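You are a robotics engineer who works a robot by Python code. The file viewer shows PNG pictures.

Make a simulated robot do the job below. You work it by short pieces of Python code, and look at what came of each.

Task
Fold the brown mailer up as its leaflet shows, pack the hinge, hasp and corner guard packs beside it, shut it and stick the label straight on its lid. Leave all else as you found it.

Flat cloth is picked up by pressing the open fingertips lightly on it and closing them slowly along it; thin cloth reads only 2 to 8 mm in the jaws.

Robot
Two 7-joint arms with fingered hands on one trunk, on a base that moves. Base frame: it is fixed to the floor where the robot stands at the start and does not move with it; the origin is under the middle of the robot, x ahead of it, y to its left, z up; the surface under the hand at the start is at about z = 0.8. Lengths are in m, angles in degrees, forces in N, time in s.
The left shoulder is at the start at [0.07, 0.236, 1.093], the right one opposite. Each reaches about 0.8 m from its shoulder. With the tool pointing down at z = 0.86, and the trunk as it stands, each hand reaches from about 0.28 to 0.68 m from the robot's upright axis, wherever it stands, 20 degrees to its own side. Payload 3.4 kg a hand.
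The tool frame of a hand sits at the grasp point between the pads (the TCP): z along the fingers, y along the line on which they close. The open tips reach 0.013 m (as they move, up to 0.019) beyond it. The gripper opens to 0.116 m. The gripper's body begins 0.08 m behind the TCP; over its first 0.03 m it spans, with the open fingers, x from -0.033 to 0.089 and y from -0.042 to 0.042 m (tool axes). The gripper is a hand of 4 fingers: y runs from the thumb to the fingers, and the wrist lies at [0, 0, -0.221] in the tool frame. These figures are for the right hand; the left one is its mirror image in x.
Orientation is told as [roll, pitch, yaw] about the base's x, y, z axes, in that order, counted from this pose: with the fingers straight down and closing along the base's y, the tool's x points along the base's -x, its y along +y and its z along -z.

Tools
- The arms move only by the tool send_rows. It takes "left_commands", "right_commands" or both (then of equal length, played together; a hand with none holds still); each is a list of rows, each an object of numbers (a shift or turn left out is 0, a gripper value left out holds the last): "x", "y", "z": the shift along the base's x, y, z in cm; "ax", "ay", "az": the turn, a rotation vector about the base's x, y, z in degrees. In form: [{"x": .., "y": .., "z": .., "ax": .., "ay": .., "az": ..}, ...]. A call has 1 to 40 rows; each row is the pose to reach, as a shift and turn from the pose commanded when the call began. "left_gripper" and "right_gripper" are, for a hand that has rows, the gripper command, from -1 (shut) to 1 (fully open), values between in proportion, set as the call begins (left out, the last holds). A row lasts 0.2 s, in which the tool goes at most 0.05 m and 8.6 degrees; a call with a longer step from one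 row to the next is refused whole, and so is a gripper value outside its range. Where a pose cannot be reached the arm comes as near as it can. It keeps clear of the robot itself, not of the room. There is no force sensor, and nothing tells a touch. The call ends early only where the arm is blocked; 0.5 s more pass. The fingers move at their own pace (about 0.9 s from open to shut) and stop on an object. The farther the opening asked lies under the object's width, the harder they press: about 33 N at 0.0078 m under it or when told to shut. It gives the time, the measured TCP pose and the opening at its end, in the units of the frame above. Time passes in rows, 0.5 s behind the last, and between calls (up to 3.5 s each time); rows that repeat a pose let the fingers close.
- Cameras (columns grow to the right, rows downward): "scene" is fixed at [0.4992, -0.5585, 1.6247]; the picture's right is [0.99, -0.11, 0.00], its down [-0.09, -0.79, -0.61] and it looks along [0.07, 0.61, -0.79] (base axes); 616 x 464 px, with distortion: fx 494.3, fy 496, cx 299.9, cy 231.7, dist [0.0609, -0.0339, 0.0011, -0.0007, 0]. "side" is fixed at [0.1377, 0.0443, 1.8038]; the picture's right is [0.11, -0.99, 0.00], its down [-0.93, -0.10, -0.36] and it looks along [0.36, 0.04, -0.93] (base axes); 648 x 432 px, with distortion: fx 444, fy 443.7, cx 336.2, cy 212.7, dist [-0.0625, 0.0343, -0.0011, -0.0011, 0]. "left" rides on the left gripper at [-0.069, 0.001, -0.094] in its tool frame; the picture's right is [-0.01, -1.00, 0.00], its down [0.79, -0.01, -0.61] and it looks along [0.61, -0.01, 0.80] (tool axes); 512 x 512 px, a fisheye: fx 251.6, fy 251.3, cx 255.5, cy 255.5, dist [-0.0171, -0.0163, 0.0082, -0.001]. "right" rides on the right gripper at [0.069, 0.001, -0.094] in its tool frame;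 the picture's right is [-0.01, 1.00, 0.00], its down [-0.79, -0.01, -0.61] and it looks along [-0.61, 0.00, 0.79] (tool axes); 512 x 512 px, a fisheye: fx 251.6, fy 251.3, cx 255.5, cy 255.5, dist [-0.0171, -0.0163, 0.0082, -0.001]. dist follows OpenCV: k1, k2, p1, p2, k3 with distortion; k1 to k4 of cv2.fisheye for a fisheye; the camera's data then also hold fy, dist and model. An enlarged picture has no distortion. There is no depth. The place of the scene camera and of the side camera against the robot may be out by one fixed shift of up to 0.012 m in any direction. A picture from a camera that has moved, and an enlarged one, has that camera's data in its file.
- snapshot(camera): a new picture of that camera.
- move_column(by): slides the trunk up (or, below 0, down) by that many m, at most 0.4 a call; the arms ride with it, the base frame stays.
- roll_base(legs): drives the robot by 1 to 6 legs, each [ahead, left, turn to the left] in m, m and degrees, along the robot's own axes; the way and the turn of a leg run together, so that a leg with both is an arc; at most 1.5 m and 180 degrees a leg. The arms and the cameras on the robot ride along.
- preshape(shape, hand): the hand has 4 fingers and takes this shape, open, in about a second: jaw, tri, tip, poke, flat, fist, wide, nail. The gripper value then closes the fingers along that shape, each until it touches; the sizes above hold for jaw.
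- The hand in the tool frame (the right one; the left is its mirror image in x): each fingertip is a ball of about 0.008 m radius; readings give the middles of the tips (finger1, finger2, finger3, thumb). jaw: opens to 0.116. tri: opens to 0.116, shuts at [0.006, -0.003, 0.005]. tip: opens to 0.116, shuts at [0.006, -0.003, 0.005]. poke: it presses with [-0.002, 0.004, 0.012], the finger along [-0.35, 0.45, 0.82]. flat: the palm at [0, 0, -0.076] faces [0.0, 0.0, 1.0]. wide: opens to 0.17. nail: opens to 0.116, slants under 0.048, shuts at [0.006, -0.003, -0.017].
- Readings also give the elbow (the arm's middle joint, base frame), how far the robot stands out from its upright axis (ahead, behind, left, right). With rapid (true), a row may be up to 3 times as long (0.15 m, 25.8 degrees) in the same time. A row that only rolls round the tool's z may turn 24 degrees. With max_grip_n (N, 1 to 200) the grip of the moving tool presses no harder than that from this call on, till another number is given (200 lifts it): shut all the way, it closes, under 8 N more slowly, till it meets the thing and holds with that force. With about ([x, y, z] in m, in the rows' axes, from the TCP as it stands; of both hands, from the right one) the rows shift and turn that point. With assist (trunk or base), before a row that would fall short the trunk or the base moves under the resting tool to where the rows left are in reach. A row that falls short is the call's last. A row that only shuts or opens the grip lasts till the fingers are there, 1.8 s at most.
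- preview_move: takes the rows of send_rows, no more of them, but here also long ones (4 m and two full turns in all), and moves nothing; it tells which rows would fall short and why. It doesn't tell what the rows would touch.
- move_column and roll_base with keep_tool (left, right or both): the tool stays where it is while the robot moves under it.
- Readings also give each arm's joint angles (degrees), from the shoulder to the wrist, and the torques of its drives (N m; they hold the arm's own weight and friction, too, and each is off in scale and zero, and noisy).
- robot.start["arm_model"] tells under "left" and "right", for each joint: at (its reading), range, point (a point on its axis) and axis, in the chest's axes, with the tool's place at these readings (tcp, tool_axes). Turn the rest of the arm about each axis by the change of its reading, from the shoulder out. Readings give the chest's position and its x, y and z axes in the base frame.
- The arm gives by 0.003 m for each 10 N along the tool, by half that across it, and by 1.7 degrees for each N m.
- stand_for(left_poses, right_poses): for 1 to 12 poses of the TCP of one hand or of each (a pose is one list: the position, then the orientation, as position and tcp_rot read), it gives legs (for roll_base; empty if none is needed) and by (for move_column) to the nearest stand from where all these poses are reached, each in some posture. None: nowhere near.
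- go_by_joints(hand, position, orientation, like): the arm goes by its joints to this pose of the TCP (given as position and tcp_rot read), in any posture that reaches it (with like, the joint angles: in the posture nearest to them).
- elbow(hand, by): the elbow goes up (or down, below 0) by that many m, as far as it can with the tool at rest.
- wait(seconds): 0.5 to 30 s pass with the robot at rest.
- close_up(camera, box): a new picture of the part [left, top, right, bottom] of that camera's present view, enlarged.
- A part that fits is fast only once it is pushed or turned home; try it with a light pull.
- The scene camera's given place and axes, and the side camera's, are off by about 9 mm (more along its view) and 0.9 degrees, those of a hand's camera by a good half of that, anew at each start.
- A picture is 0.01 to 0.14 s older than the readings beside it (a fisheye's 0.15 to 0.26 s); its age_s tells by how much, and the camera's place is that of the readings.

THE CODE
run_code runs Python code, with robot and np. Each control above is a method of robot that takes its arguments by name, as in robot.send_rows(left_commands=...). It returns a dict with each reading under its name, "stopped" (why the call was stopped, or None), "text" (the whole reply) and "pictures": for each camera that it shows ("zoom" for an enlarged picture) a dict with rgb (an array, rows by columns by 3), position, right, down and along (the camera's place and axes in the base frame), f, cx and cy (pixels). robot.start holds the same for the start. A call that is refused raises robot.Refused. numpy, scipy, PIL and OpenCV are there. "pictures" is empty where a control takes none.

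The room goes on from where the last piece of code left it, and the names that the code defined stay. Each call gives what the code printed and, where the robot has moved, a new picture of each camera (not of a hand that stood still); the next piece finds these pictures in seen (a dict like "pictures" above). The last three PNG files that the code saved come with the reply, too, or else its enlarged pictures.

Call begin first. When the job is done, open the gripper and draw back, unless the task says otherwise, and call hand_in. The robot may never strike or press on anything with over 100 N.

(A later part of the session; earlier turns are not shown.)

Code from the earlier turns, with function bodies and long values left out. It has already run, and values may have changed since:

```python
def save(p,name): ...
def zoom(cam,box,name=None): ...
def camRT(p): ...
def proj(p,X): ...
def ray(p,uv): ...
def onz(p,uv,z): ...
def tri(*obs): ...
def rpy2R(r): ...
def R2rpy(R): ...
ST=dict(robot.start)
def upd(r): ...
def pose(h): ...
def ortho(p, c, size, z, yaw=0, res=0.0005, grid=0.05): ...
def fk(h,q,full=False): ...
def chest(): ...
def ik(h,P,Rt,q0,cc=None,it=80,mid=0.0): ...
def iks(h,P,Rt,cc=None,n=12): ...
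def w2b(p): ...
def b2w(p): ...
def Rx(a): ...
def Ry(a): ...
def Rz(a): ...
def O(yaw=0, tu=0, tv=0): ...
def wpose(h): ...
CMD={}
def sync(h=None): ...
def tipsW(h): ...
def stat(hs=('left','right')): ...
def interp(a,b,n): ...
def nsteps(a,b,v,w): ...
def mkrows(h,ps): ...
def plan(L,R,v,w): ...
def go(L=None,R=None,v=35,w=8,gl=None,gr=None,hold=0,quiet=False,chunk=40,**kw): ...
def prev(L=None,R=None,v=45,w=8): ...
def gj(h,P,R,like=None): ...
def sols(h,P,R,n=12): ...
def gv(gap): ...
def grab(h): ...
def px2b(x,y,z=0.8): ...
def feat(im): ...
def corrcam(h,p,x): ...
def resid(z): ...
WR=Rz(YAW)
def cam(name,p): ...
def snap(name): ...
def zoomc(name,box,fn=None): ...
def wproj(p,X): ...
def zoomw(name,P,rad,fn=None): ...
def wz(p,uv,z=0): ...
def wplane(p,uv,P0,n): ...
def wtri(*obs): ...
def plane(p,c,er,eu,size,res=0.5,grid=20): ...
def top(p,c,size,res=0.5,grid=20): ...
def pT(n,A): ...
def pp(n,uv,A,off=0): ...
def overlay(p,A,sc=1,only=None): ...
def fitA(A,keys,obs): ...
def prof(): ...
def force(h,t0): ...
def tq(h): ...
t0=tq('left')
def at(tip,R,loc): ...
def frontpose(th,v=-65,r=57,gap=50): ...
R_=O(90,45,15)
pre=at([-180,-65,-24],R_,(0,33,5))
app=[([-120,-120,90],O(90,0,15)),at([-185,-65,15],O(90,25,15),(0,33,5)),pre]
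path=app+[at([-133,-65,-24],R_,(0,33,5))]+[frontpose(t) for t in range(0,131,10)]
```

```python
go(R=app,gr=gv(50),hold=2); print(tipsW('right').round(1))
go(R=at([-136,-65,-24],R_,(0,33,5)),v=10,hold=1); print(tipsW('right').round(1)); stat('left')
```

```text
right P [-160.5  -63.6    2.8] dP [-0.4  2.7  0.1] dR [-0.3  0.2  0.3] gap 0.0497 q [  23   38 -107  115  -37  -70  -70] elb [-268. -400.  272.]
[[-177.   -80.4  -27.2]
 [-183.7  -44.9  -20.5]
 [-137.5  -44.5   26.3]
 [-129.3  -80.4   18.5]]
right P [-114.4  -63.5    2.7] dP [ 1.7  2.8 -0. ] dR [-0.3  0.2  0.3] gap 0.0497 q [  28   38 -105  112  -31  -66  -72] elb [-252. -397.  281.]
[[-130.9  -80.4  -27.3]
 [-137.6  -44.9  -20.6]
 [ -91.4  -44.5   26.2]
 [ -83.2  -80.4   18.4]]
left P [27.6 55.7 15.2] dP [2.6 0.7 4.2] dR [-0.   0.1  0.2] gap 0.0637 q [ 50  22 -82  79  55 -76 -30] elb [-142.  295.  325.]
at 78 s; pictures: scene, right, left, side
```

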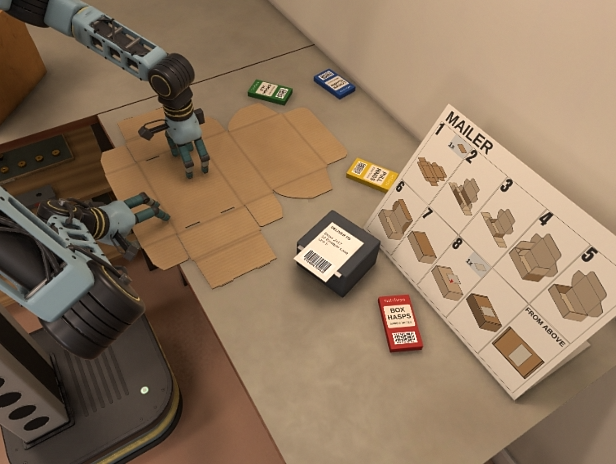

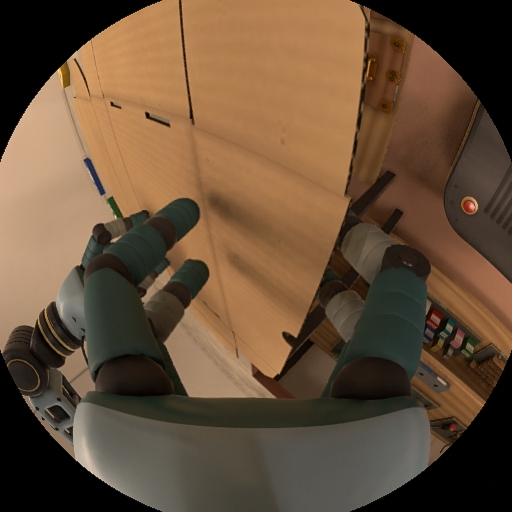

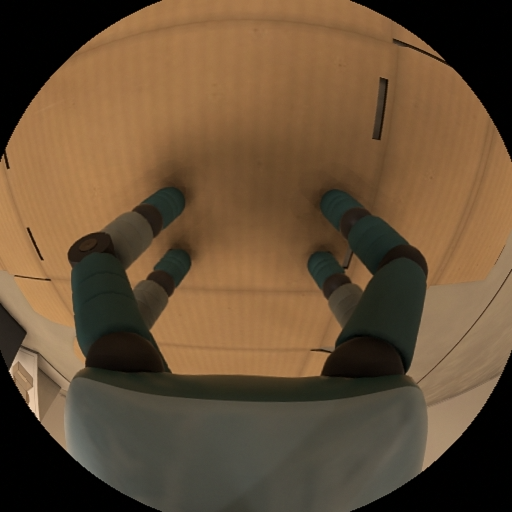

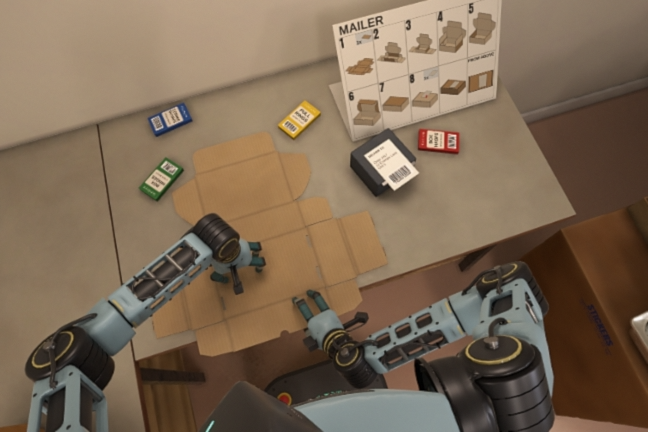

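```python
t0r=tq('right')
for a,b in((0,30),(40,60),(70,90)):
    go(R=[frontpose(t) for t in range(a,b+1,10)],v=12,w=5,hold=1); print(tipsW('right').round(1)[:2], ST['left_finger_gap'])
p=snap('scene'); z1=zoomw('scene',[-30,0,30],200); save(overlay(z1,{'F':90},1.6),'a.png')
```

```text
right P [-101.3  -64.6   37. ] dP [ 1.2  1.7 -0.4] dR [-0.1 -0.2  0.4] gap 0.0497 q [ 39  42 -98 122   9 -64 -87] elb [-216. -413.  316.]
[[-127.3  -81.4   14.6]
 [-131.2  -45.9   23.2]] 0.0641
right P [-78.3 -65.7  49.6] dP [ 2.7  0.6 -1.3] dR [-0.3 -0.1  0.5] gap 0.0495 q [  50   39  -91  113   50  -63 -103] elb [-180. -403.  342.]
[[-110.4  -82.6   38. ]
 [-111.   -46.2   47.3]] 0.0643
right P [-49.6 -67.9  62.3] dP [ 3.9 -1.6  0.5] dR [-0.1  0.2  0.5] gap 0.0505 q [  53   38  -88  107   61  -65 -110] elb [-166. -398.  352.]
[[-83.6 -85.3  53. ]
 [-84.9 -48.5  62.1]] 0.0644
at 83 s; pictures: scene, right, side, a.png
```

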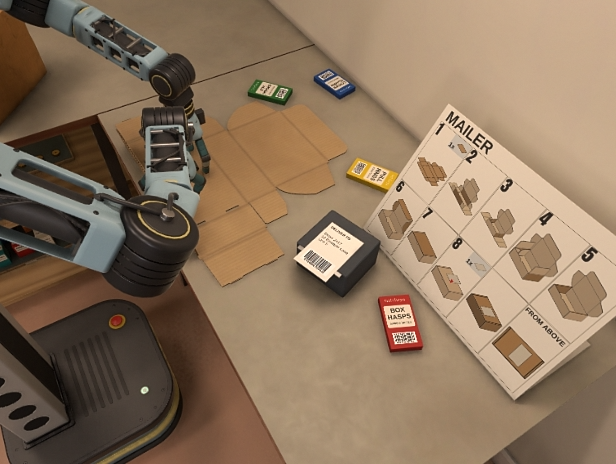

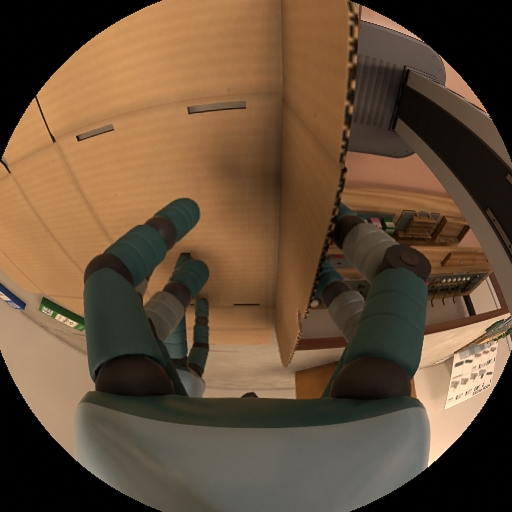

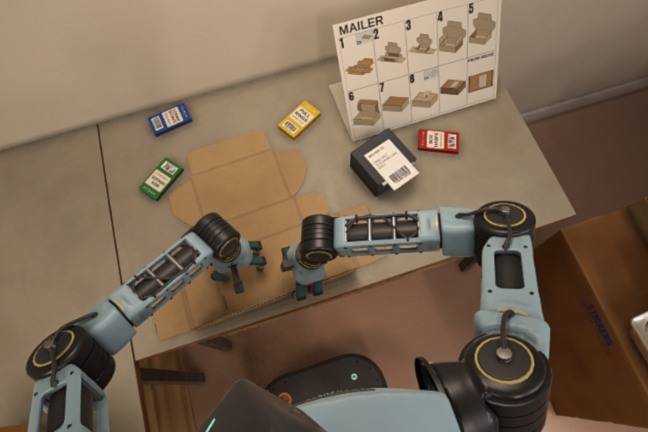

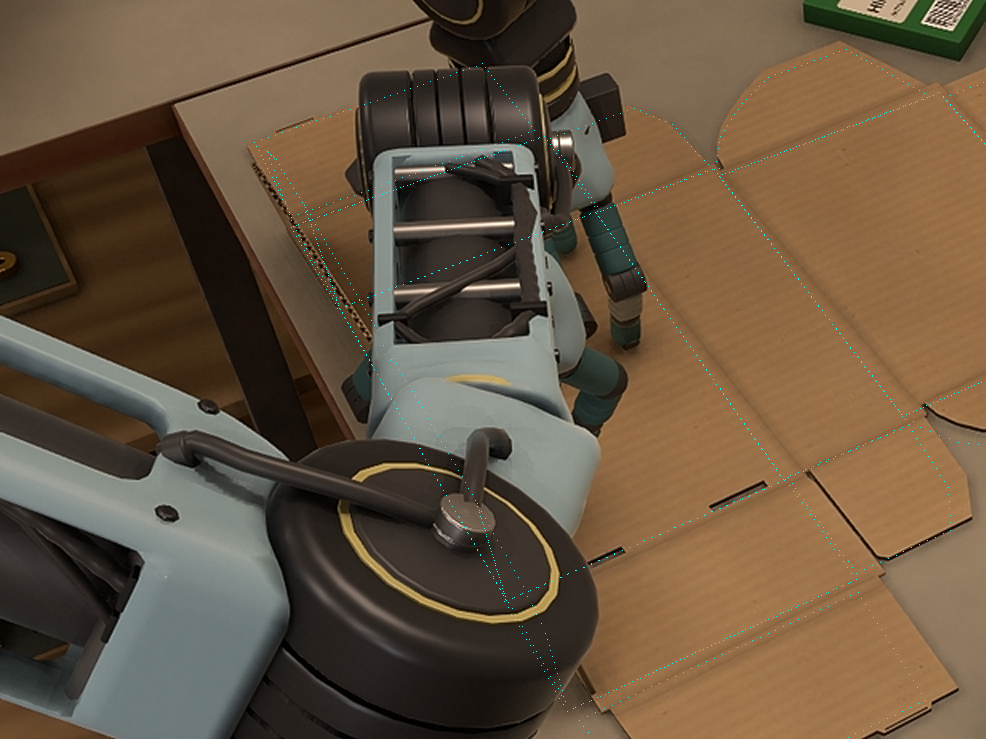

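```python
ta=tq('right'); pa=snap('right')
P,R=CMD['right']
go(R=(P+[-6,0,0],R),v=6,hold=1); print(force('right',ta))
go(R=(P+[-14,0,0],R),v=6,hold=1); print(force('right',ta))
go(R=(P+[-24,0,-3],R),v=6,hold=1); print(force('right',ta))
go(R=(P+[-36,0,-6],R),v=6,hold=1); print(force('right',ta))
pb=snap('right'); zs2=zoomw('side',[60,0,0],260)
save(top(zs2,[80,0,0],(620,560),0.6,50),'a.png')
save(np.hstack([pa['rgb'],pb['rgb']]),'b.png')
```

```text
right P [-55.9 -65.4  62.2] dP [3.6 0.9 0.4] dR [-0.   0.2  0.4] gap 0.0493 q [  53   38  -88  108   60  -65 -109] elb [-166. -398.  352.]
[1.2815 0.695  2.115 ]
right P [-64.4 -64.1  61.1] dP [ 3.1  2.2 -0.7] dR [0.1 0.3 0.3] gap 0.0493 q [  52   38  -89  110   59  -65 -108] elb [-168. -399.  350.]
[2.438  1.7959 1.8944]
right P [-75.2 -66.9  59.6] dP [ 2.3 -0.6  0.8] dR [0.1 0.2 0.3] gap 0.0489 q [  51   39  -90  111   57  -65 -106] elb [-173. -405.  351.]
[4.254  2.5652 2.8139]
right P [-87.1 -66.2  55.9] dP [2.4 0.1 0.1] dR [0.1 0.3 0.3] gap 0.0496 q [  50   40  -90  113   55  -65 -105] elb [-178. -404.  343.]
[5.9659 2.7287 3.3914]
at 88 s; pictures: scene, right, side, a.png, b.png
```

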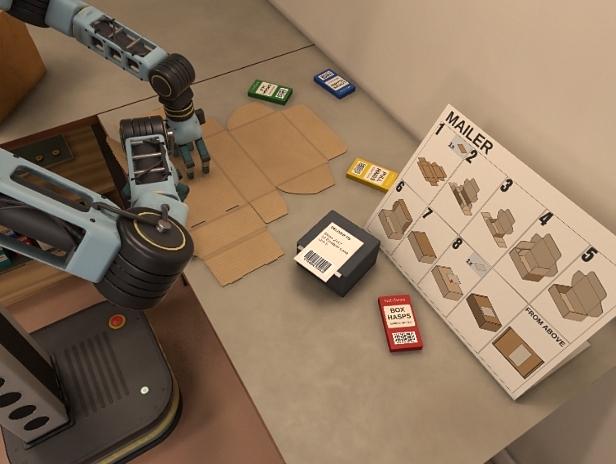

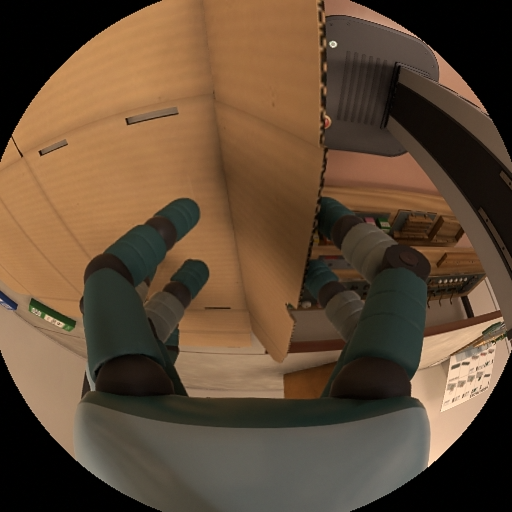

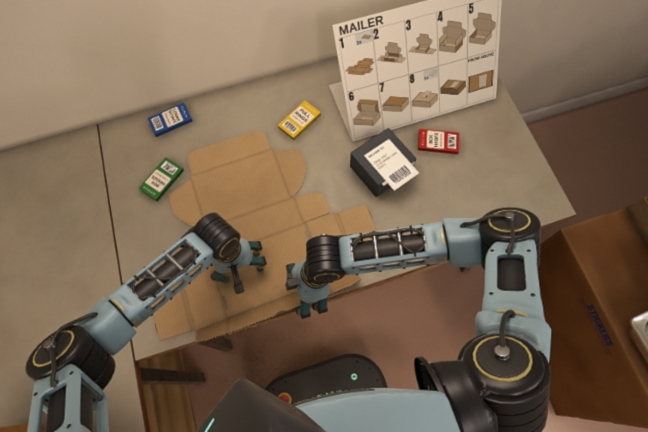

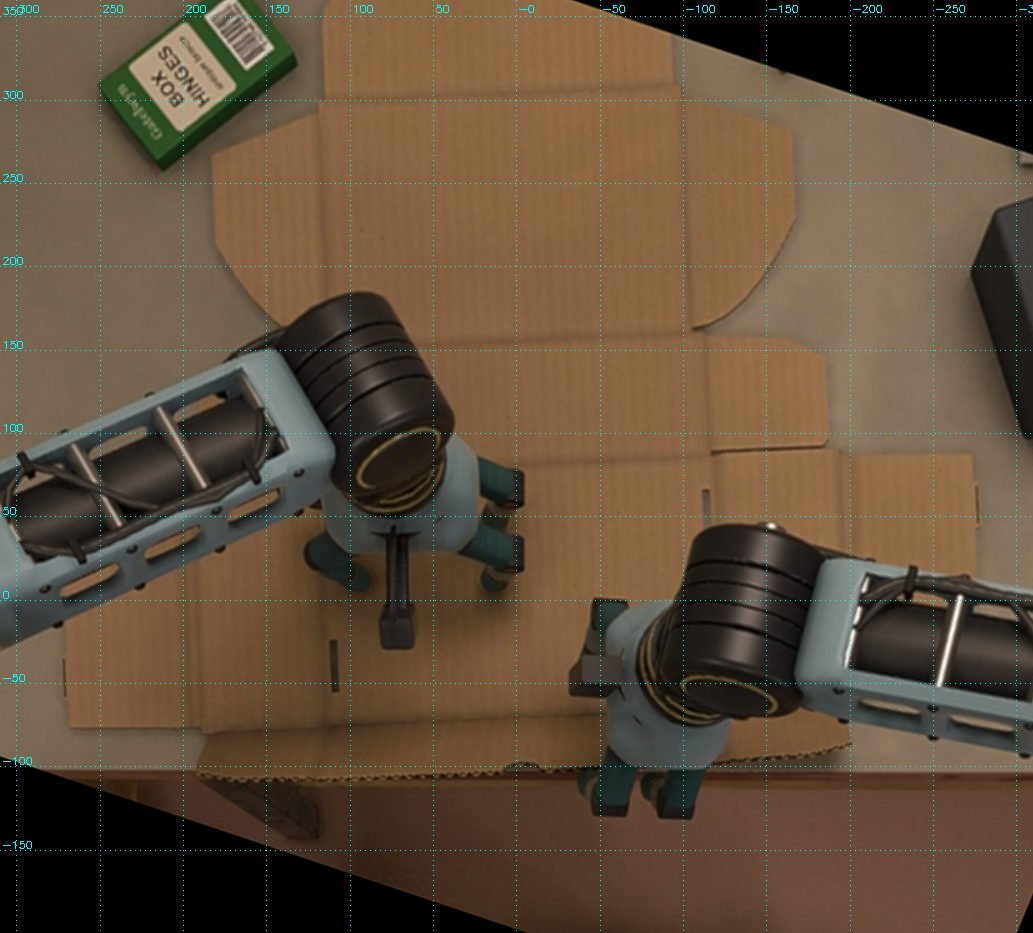

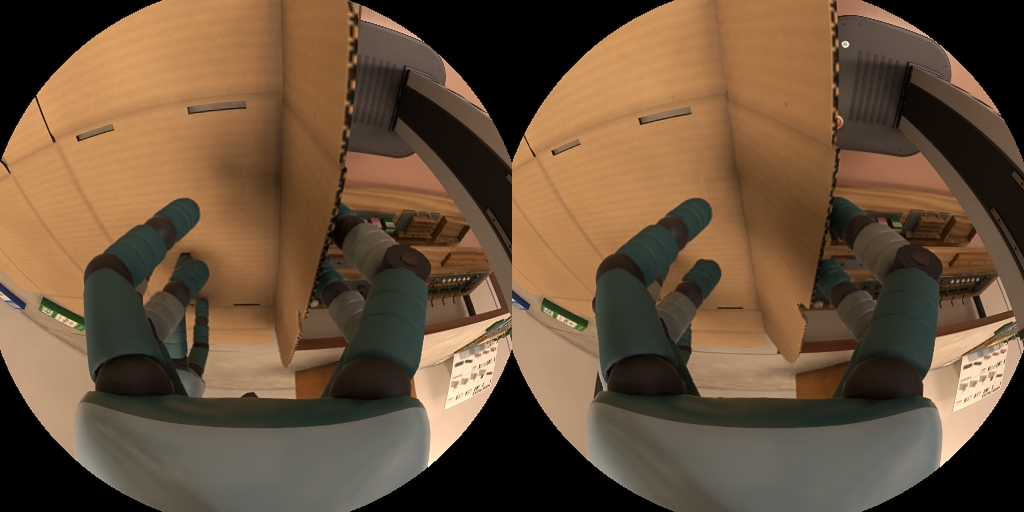

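```python
SL={'rb':(39.8,-113.7),'rf':(-39.8,-113.7),'lb':(39.8,113.7),'lf':(-39.8,113.7)}
A=fitA({'F':80},['u','v','yaw','F'],[(pa,(217,107),'base',SL['rf']),(pa,(95,132),'base',SL['rb']),(pa,(247,304),'base',SL['lf']),(pa,(343,170),'F',(-150,-116))])
A=fitA(A,['u','v','yaw','F'],[(pb,(152,115),'base',SL['rf']),(pb,(54,147),'base',SL['rb']),(pb,(217,308),'base',SL['lf']),(pb,(324,148),'F',(-150,-116))])
go(R=(P+[-50,0,-14],R),v=6,hold=1); print(force('right',ta)); pc=snap('right')
upd(robot.wait(seconds=8)); pd=snap('right')
save(np.hstack([overlay(pc,A,1),overlay(pd,A,1)]),'b.png')
```

```text
{'u': 5.9, 'v': -0.9, 'yaw': 2.5, 'F': 82.2} res mm [-0.2 -0.5  0.   0.1  0.1 -0.4  0.   0.6]
{'u': 4.1, 'v': -2.3, 'yaw': 2.5, 'F': 57.2} res mm [-0.7 -0.4 -1.5 -0.3  0.8 -0.4  0.6  1.8]
right P [-100.7  -65.5   49. ] dP [2.8 0.8 1.2] dR [0.1 0.3 0.3] gap 0.0497 q [  49   40  -91  114   53  -64 -103] elb [-181. -407.  342.]
[6.0199 2.716  3.8149]
at 97 s; pictures: scene, right, side, b.png
```

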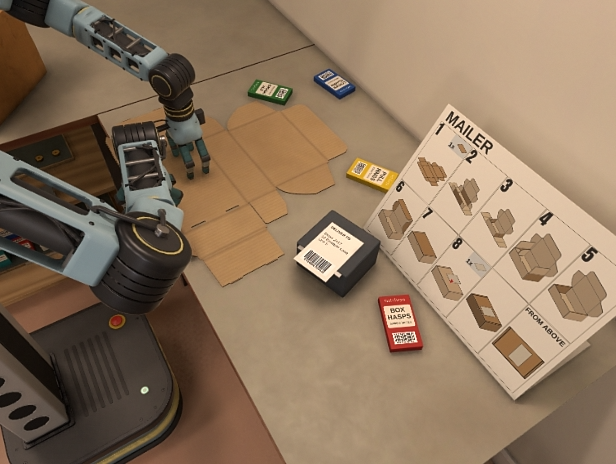

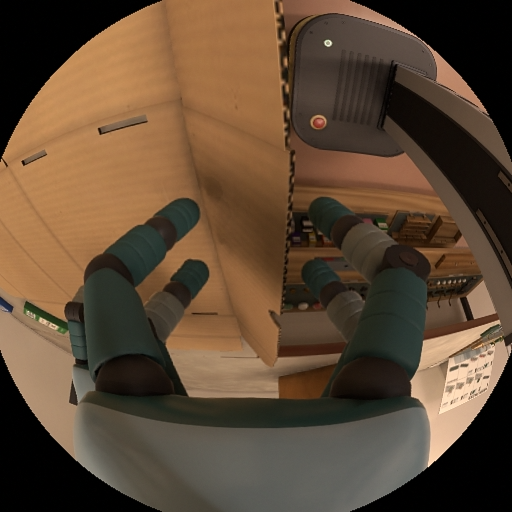

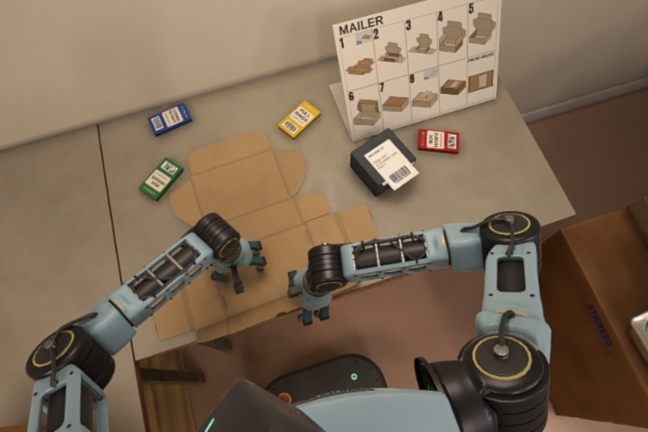

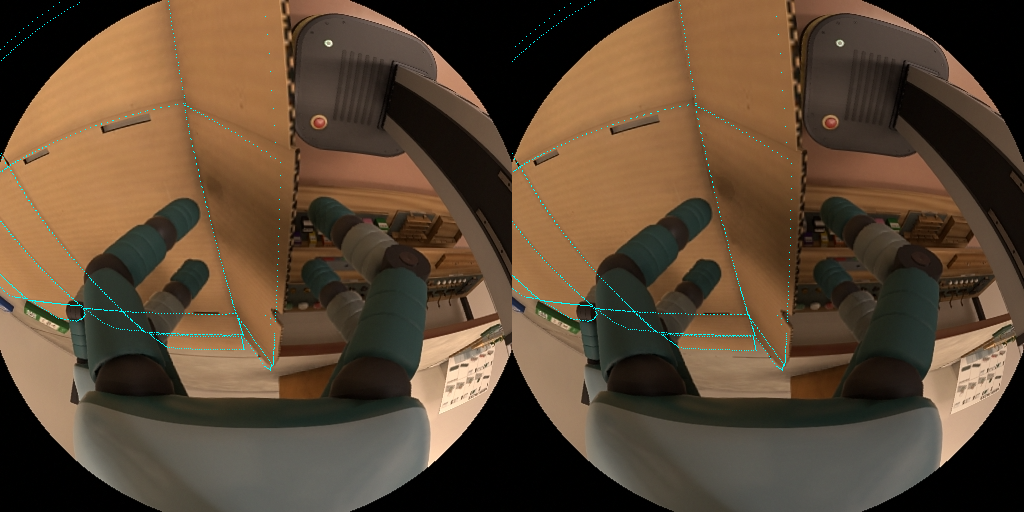

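```python
A.update(u=5.2,v=-1.3,yaw=2.5,F=54.5)
ds=zoomc('side',[340,120,440,200],'a.png'); dc=zoomc('scene',[275,200,395,305],'b.png')
```

```text
at 97 s; pictures: a.png, b.png
```

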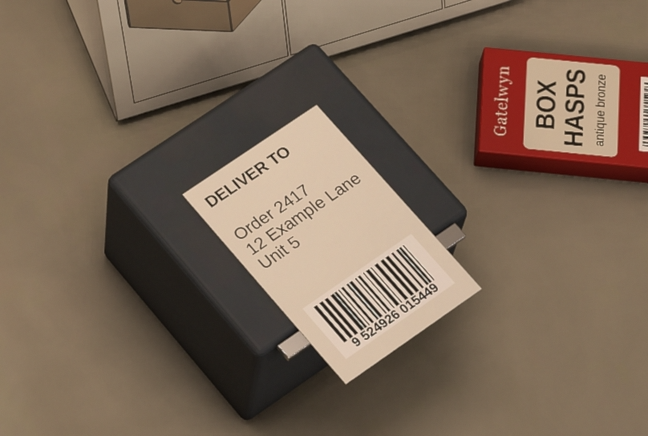

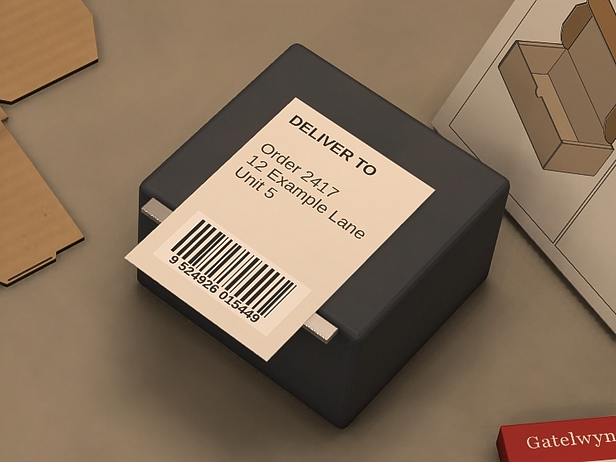

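```python
LAB=[wtri((ds,a),(dc,b)) for a,b in [((183,195),(295,97)),((317,105),(435,191)),((482,289),(269,362)),((346,384),(123,260))]]
for x in LAB: print(x)
for a,b in [((109,181),(296,44)),((316,46),(508,183)),((258,354),(140,188)),((466,215),(352,336))]: print('disp',wtri((ds,a),(dc,b)))
# leave the front wall upward and outward
P,R=CMD['right']
go(R=[(P+[-12,0,25],R),(P+[-12,-10,90],R)],v=15)
Rs=O(2.5,0,40); tipl=(0,-33,5)
go(R=[([-30,-250,150],O(20,0,25)),at([18,-298,40],Rs,tipl)],hold=1)
go(R=at([18,-298,14],Rs,tipl),v=10,hold=1); t0=tq('right')
for zc_ in range(12,0,-1):
    go(R=at([18,-298,zc_],Rs,tipl),quiet=True)
    f=force('right',t0); print(zc_,f.round(1),tipsW('right')[2:].round(1).tolist())
    if f[2]>3: break
zr=zoomw('right',[5,-280,0],35,'a.png')
```

```text
(array([ 180.4, -300.8,   70.1]), [0.9, 0.9])
(array([ 204.3, -373.3,   69. ]), [0.6, 0.6])
(array([  96.6, -408.4,   68.7]), [1.1, 1.1])
(array([  72.3, -335.9,   69.2]), [0.3, 0.3])
disp (array([ 199.5, -273. ,   66.1]), [1.0, 1.0])
disp (array([ 234.6, -384.6,   66.7]), [0.9, 0.9])
disp (array([  98.6, -306. ,   66.3]), [0.3, 0.3])
disp (array([ 132.2, -415.5,   69. ]), [1.1, 1.1])
right P [-113.8  -73.3  135.7] dP [ 1.7  3.  -2.1] dR [0.1 0.3 0.3] gap 0.0497 q [ 56  46 -87 129  60 -74 -98] elb [-176. -426.  375.]
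right P [  19.1 -273.8   66.9] dP [2.6 2.2 1.9] dR [0.2 0.  0.2] gap 0.0497 q [ 43  61 -72  80 118 -57 -97] elb [-243. -476.  380.]
right P [  19.6 -274.5   40.9] dP [3.  1.5 1.9] dR [0.2 0.  0.2] gap 0.0497 q [  41   58  -72   76  118  -56 -101] elb [-237. -469.  371.]
12 [0.  0.3 0. ] [[38.3, -295.7, 14.5], [0.8, -296.2, 12.1]]
11 [ 0.4  0.3 -0.3] [[38.2, -295.7, 12.4], [0.6, -296.1, 10.0]]
10 [-0.5  0.4  0.6] [[40.0, -296.5, 10.2], [2.4, -296.9, 7.8]]
9 [ 0.6  0.8 -1.3] [[40.0, -296.5, 10.1], [2.4, -296.9, 7.7]]
8 [-0.2  0.5  0.7] [[39.6, -296.3, 9.9], [2.1, -296.7, 7.5]]
7 [1.7 0.6 1.2] [[38.9, -296.3, 9.2], [1.3, -296.2, 7.6]]
6 [-0.4 -0.4  5.1] [[40.9, -293.9, 7.9], [2.4, -294.9, 8.0]]
at 107 s; pictures: scene, right, side, a.png
```

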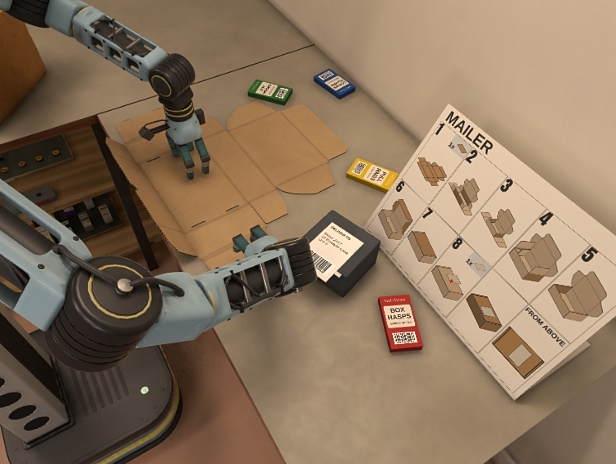

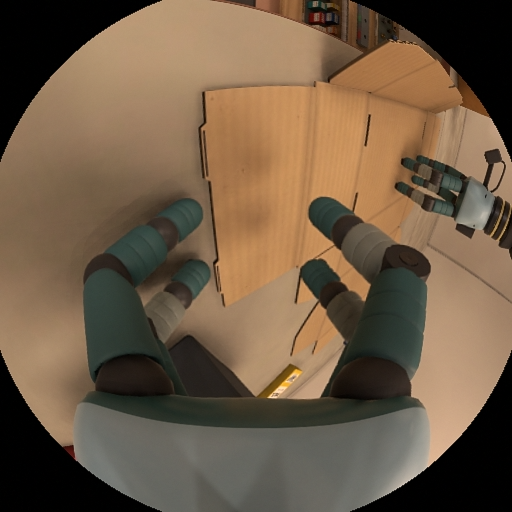

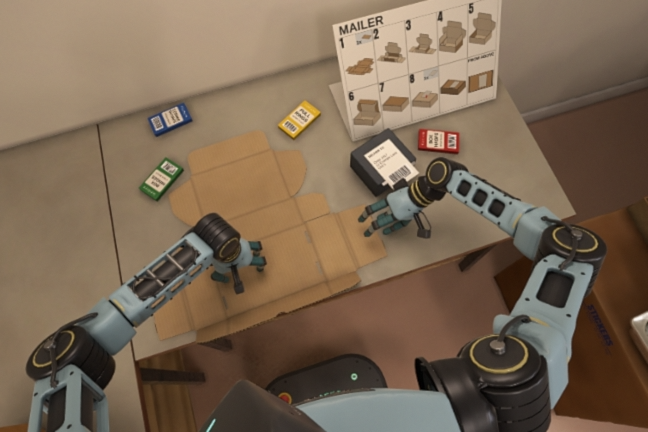

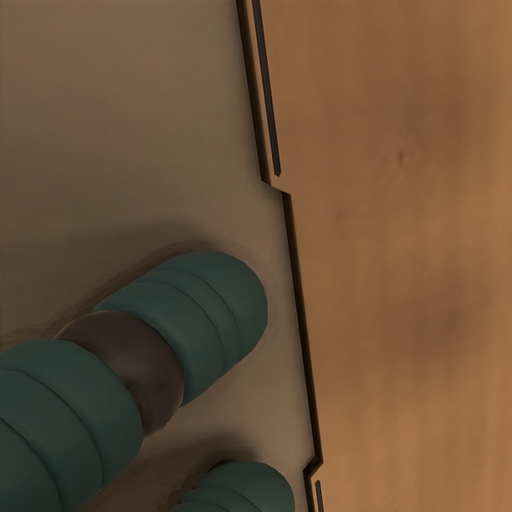

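```python
for vv in range(-294,-262,4):
    go(R=at([17,vv,6.5],Rs,tipl),quiet=True)
    f=force('right',t0); print(vv,f.round(1),tipsW('right')[2:].round(1).tolist())
    if abs(f[1])>8: break
zr=zoomw('right',[5,-270,0],45,'a.png')
```

```text
-294 [ 2.3 -0.7  4.8] [[37.9, -293.6, 10.6], [0.3, -294.2, 9.7]]
-290 [-0.2 -2.9  6.4] [[37.8, -289.3, 10.7], [1.3, -291.9, 9.1]]
-286 [-0.6 -2.   5.1] [[37.8, -284.0, 9.1], [1.3, -286.5, 7.6]]
-282 [ 0.8 -2.5  4.2] [[38.5, -281.4, 9.7], [0.8, -282.8, 8.1]]
-278 [-0.6 -6.4  7.2] [[37.4, -279.3, 10.3], [1.6, -281.0, 8.4]]
-274 [-0.9 -7.3  6.9] [[37.4, -276.7, 9.9], [0.8, -278.9, 9.5]]
-270 [ 0.1 -8.2  7.8] [[39.0, -273.5, 10.4], [0.1, -274.3, 10.1]]
at 112 s; pictures: scene, right, side, a.png
```

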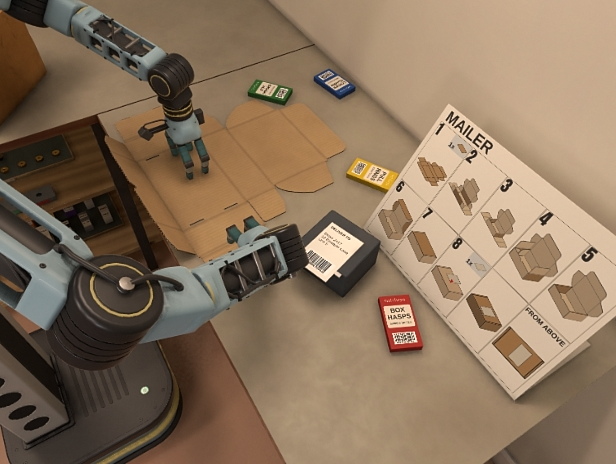

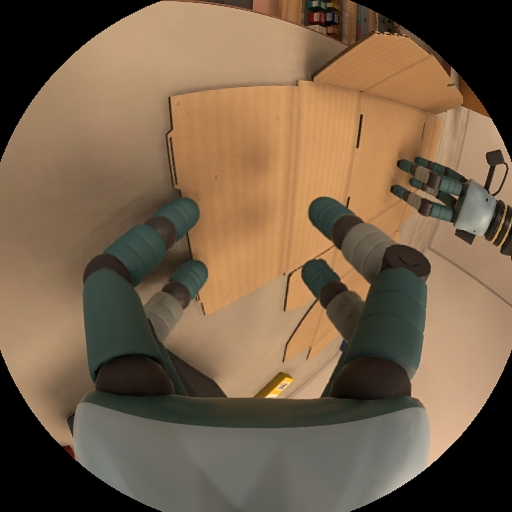

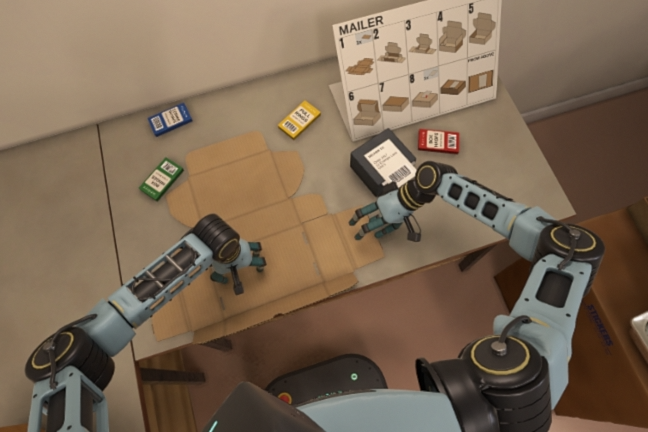

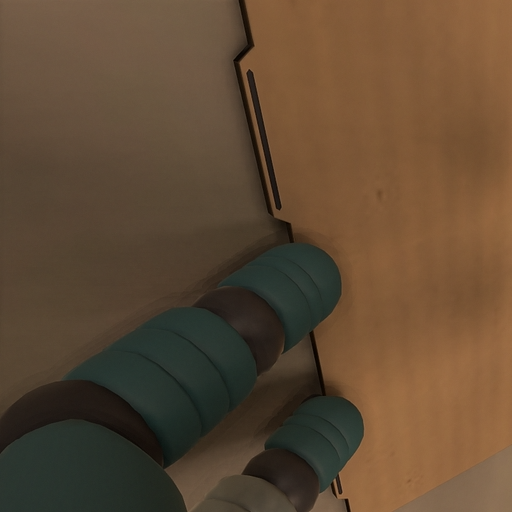

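```python
go(R=[at([17,-285,9],Rs,tipl),at([17,-290,40],Rs,tipl)],v=10)
go(L=([25,55,40],None),v=10)
go(L=([10,120,160],O(180,0,-15)),R=([-10,-200,170],O(0,0,25)))
r=upd(robot.roll_base(legs=[[0.07,0,0]])); sync(); stat(); print(ST['robot x, y, heading'],b2w(ST['chest position']))
```

```text
right P [  18.4 -265.3   65.4] dP [2.8 2.6 0.4] dR [0.2 0.  0.2] gap 0.0498 q [ 42  61 -72  81 117 -56 -96] elb [-244. -479.  383.]
left P [27.8 55.6 38.8] dP [ 2.8  0.6 -1.2] dR [0.3 0.2 0.2] gap 0.0687 q [ 52  23 -81  84  56 -80 -29] elb [-141.  298.  334.]
left P [  8.8 121.6 157.8] dP [-1.2  1.6 -2.2] dR [ 0.2 -0.  -0.1] gap 0.0687 q [ 53  51 -68 111  75 -78 -35] elb [-186.  418.  382.]
right P [  -6.3 -199.1  171. ] dP [3.7 0.9 1. ] dR [ 0.  -0.   0.3] gap 0.0498 q [ 57  66 -74 114  91 -65 -49] elb [-235. -490.  427.]
left P [ 76.8 121.6 158.3] dP [0. 0. 0.] dR [0. 0. 0.] gap 0.0687 q [ 53  51 -68 111  75 -78 -35] elb [-117.  413.  383.]
right P [  60.1 -198.9  172.8] dP [0. 0. 0.] dR [0. 0. 0.] gap 0.0498 q [ 57  66 -74 114  91 -65 -49] elb [-167. -491.  423.]
[0.0429, 0.0726, 23.8] [-348.6334  -14.7959  491.2   ]
at 118 s; pictures: scene, right, left, side
```

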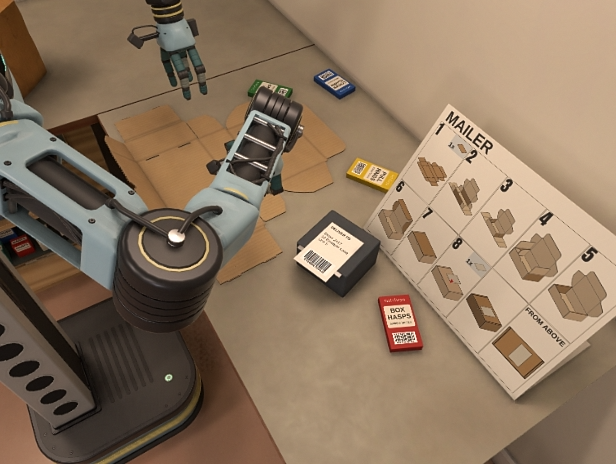

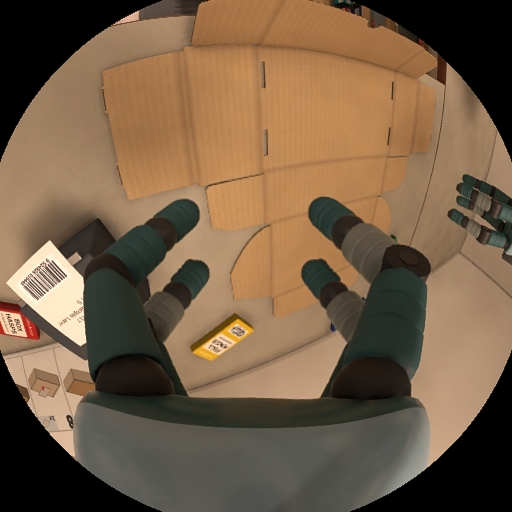

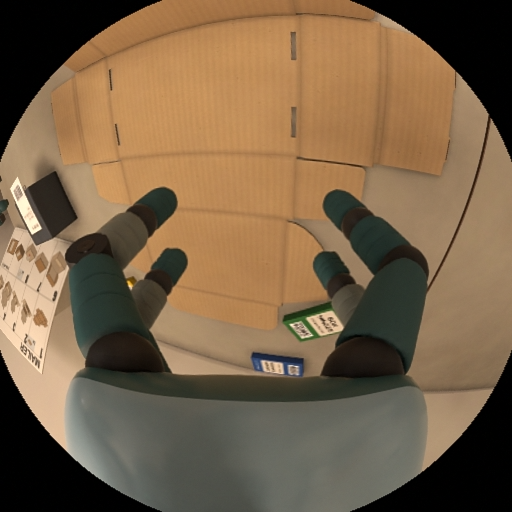

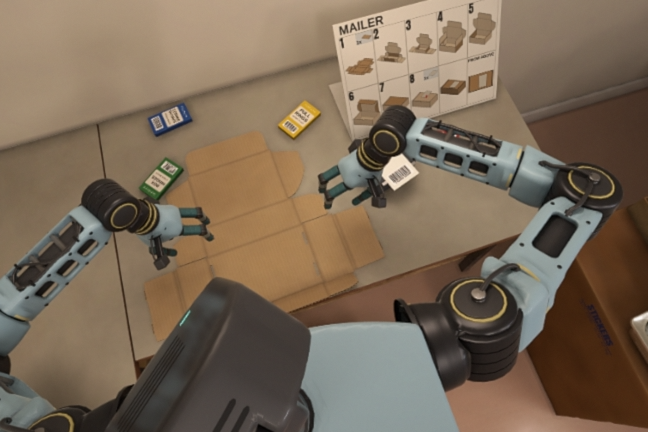

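```python
pr=snap('right'); pl=snap('left'); psc=snap('scene')
A1=fitA(A,['u','v','yaw'],[(pr,(263.5,74.5),'base',SL['rf']),(pr,(266,142),'base',SL['rb']),(pr,(392.5,90.5),'base',SL['lf']),(pr,(389,136),'base',SL['lb'])])
A2=fitA(A,['u','v','yaw'],[(pl,(110.5,80),'base',SL['rf']),(pl,(117,134),'base',SL['rb']),(pl,(293.5,46),'base',SL['lf']),(pl,(293.5,122),'base',SL['lb'])])
A.update({k:(A1[k]+A2[k])/2 for k in('u','v','yaw')})
zc2=zoomc('scene',[100,80,360,300]); save(np.hstack([overlay(zc2,A,1),overlay(pr,A,1)[25:487]]),'a.png')
def fpinch(th,v=10,r=58,tu=30):
    return (pp('F',(-76-r,v),dict(A,F=th),off=-1.3),O(90+A['yaw'],tu,0))
def tcp_for(P,R,gap=0): return at(P,R,(0,0,5))
sols('left',*tcp_for(*fpinch(55)))
for th,pos in((0,(225,-135,40)),(60,(140,-135,130)),(130,(-40,-135,110))):
    print(th); sols('right',pos,O(-180+th,0,55))
```

```text
{'u': 4.4, 'v': 5.8, 'yaw': 2.2} res mm [ 0.6  0.5  0.6 -0.4 -0.8  0.4 -1.3 -0.7]
{'u': 5.4, 'v': 4.3, 'yaw': 2.8} res mm [ 0.  -0.3  0.8  0.1 -0.4  0.5 -0.2 -0.4]
    left 22 [-36.   8. -50. 122. 136.  71.  52.] elbow [-426.  241.  260.]
    left 22 [ -13.   21.  -67.  122.  -32.  -86. -110.] elbow [-325.  293.  230.]
    left 8 [  68.    4. -133.  122. -156.   92.  142.] elbow [-31. 214. 370.]
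0
60
    right 36 [ 24.  28. -25.  77.  89. -79.  39.] elbow [-159. -377.  280.]
    right 30 [  28.   33.  -33.   77.  -85.   74. -142.] elbow [-154. -390.  290.]
    right 0 [  93.   35. -145.   77.   16.   45.  172.] elbow [ -46. -395.  480.]
130
    right 28 [  55.   71. -102.  116.  -47.   28.  132.] elbow [-195. -503.  420.]
    right 28 [-18.  38. -10. 116.  85. -70. -29.] elbow [-323. -422.  270.]
    right 28 [  4.  65. -44. 116. 108. -43. -32.] elbow [-258. -496.  360.]
at 118 s; pictures: a.png
```

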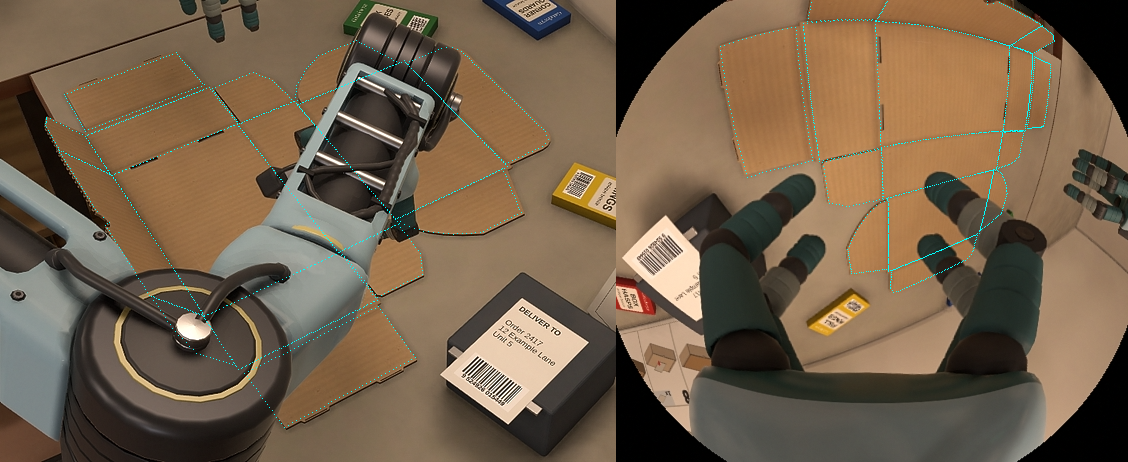

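```python
def fp(th,tu,v=50,r=58,back=0):
    R=Rz(A['yaw'])@O(90,tu,0); P=pp('F',(-76-r-back,v),dict(A,F=th),off=-1.3); return at(P,R,(0,0,5))
appL=[([-60,80,150],O(90,5,0)),fp(55,22,back=45)]
prev(L=appL+[fp(55,22)]+[fp(t,22+(55-t)/2) for t in(45,35,28)])
```

```text
PREVIEW(19): left hand would fall short: row 15 (row 15: the arm would meet the robot's body; short by 0.024 m and 4.0 degrees; another posture of the arm reaches the last pose; with assist the robot looks for a place from which the rows are in reach)
at 118 s; pictures: scene, side
```

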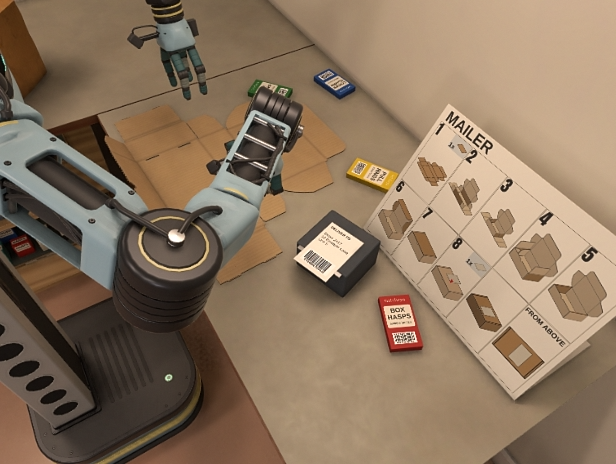

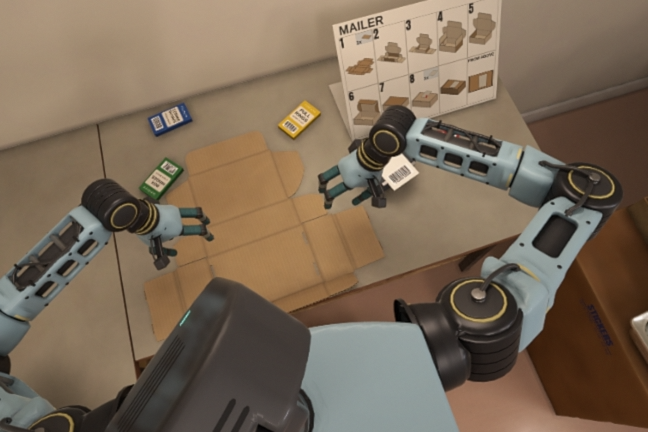

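```python
g=fp(55,22,v=75); appL=[([-70,85,120],O(90,5,0)),(g[0]+[0,0,40],Rz(A['yaw'])@O(90,15,0)),g]
prev(L=appL+[fp(t,22+(55-t)/2,v=75) for t in(45,35,28)])
go(L=appL[:2],gl=gv(55),hold=1); go(L=g,v=10,hold=1); print(tipsW('left').round(1))
```

```text
PREVIEW(18): every row is in reach
left P [-108.7   71.9   93.5] dP [ 1.8 -3.2  2.1] dR [-0.   0.2 -0.1] gap 0.0552 q [  48   39 -104  138   24  -94  -74] elb [-111.  368.  332.]
left P [-111.2   74.7   51.9] dP [-0.8 -0.4  0.5] dR [-0.   0.1  0.1] gap 0.0552 q [  44   36 -112  132    9  -92  -70] elb [-120.  361.  314.]
[[-143.2   92.5   35.1]
 [-141.1   54.3   35.2]
 [ -74.8   57.    61.6]
 [ -76.8   95.4   61.7]]
at 123 s; pictures: scene, left, side
```

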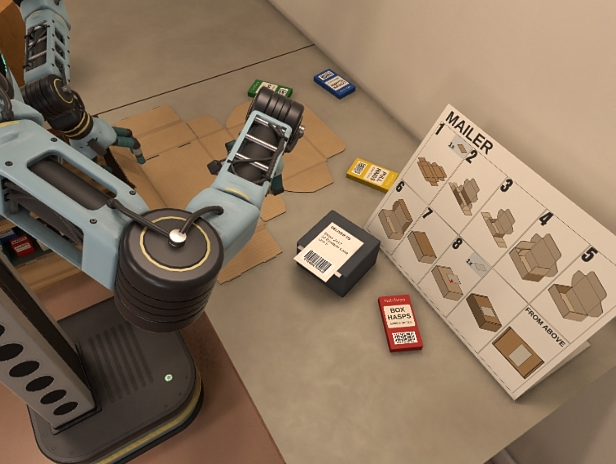

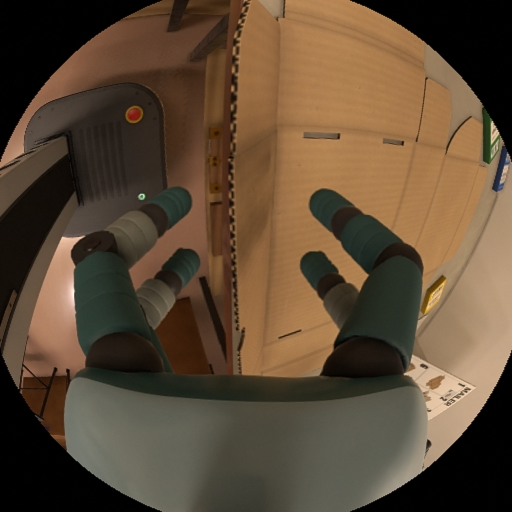

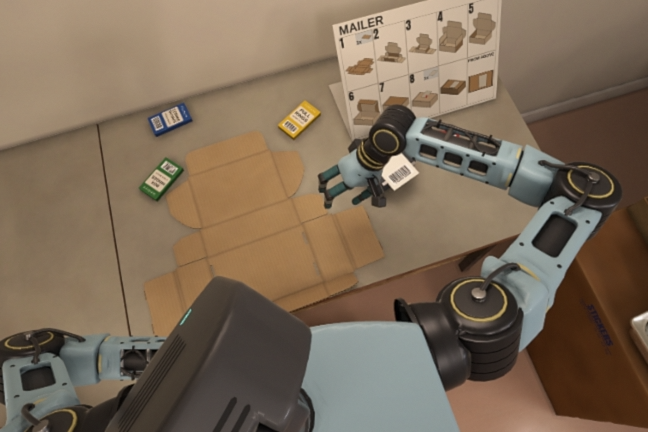

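```python
t0=tq('left')
go(gl=-1,hold=4,max_grip_n=12); print(tipsW('left').round(1),force('left',t0).round(1))
go(L=[fp(t,22+(55-t)/2,v=75) for t in(50,45,40,35,28)],v=5,w=2.5,hold=1); print(force('left',t0).round(1))
zc2=zoomc('scene',[100,60,360,300],'a.png')
```

```text
left P [-111.3   74.6   51.9] dP [-0.8 -0.5  0.5] dR [ 0.1  0.1 -0.1] gap 0.0012 q [  44   36 -112  132    8  -92  -70] elb [-120.  361.  314.]
[[-117.3   94.2   45.3]
 [-115.5   54.9   45.9]
 [-103.1   56.7   50.2]
 [-104.1   94.5   51.1]] [ 0.4 -0.6 -1.5]
left P [-127.3   73.5   34.7] dP [ 1.7 -0.8  4.5] dR [-0.1 -0.2 -0.1] gap 0.0016 q [  39   30 -122  126  -13  -99  -61] elb [-133.  333.  289.]
[ 3.7 -1.1  4.5]
at 129 s; pictures: scene, left, side, a.png
```

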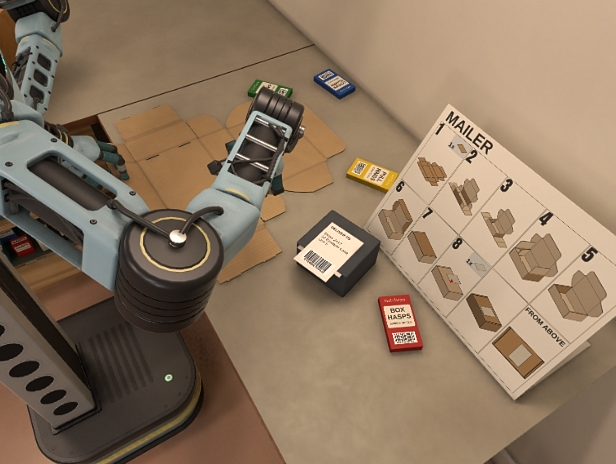

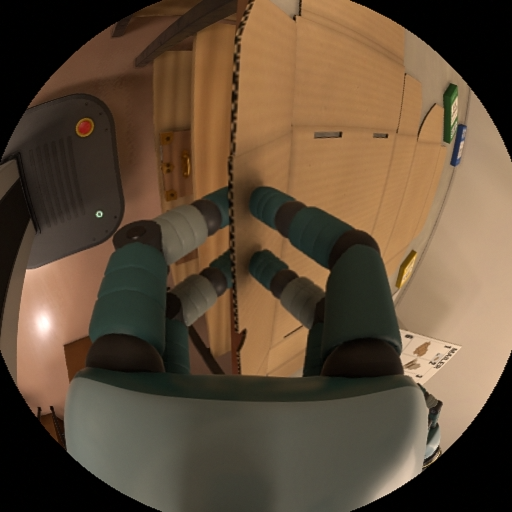

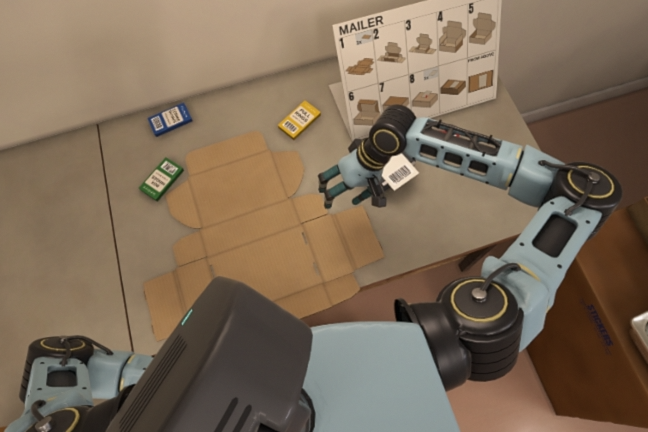

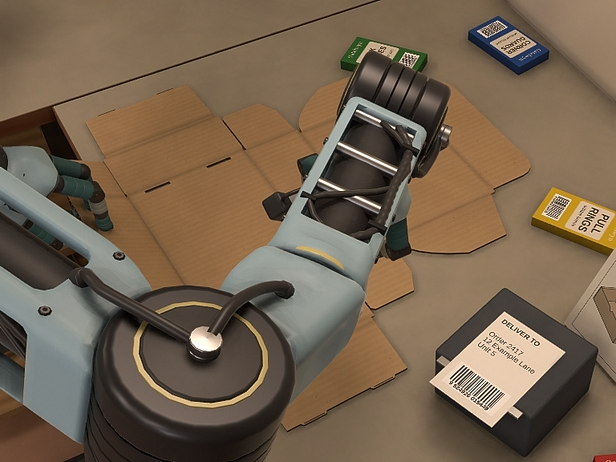

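```python
pr=snap('right'); pl=snap('left')
A3=fitA(dict(A,F=30),['u','v','z','pitch'],[(pl,(328,135),'base',SL['lf']),(pl,(380.5,135.5),'base',SL['lb']),(pl,(291,333),'base',SL['rf'])])
save(np.hstack([overlay(pr,dict(A,F=32),1.3),overlay(pl,dict(A,F=32),1.3)]),'a.png')
```

```text
{'u': 0.2, 'v': 5.9, 'z': 2.8, 'pitch': 1.1} res mm [-0.7 -0.2 -0.1  0.2  0.7  0.2]
at 129 s; pictures: a.png
```

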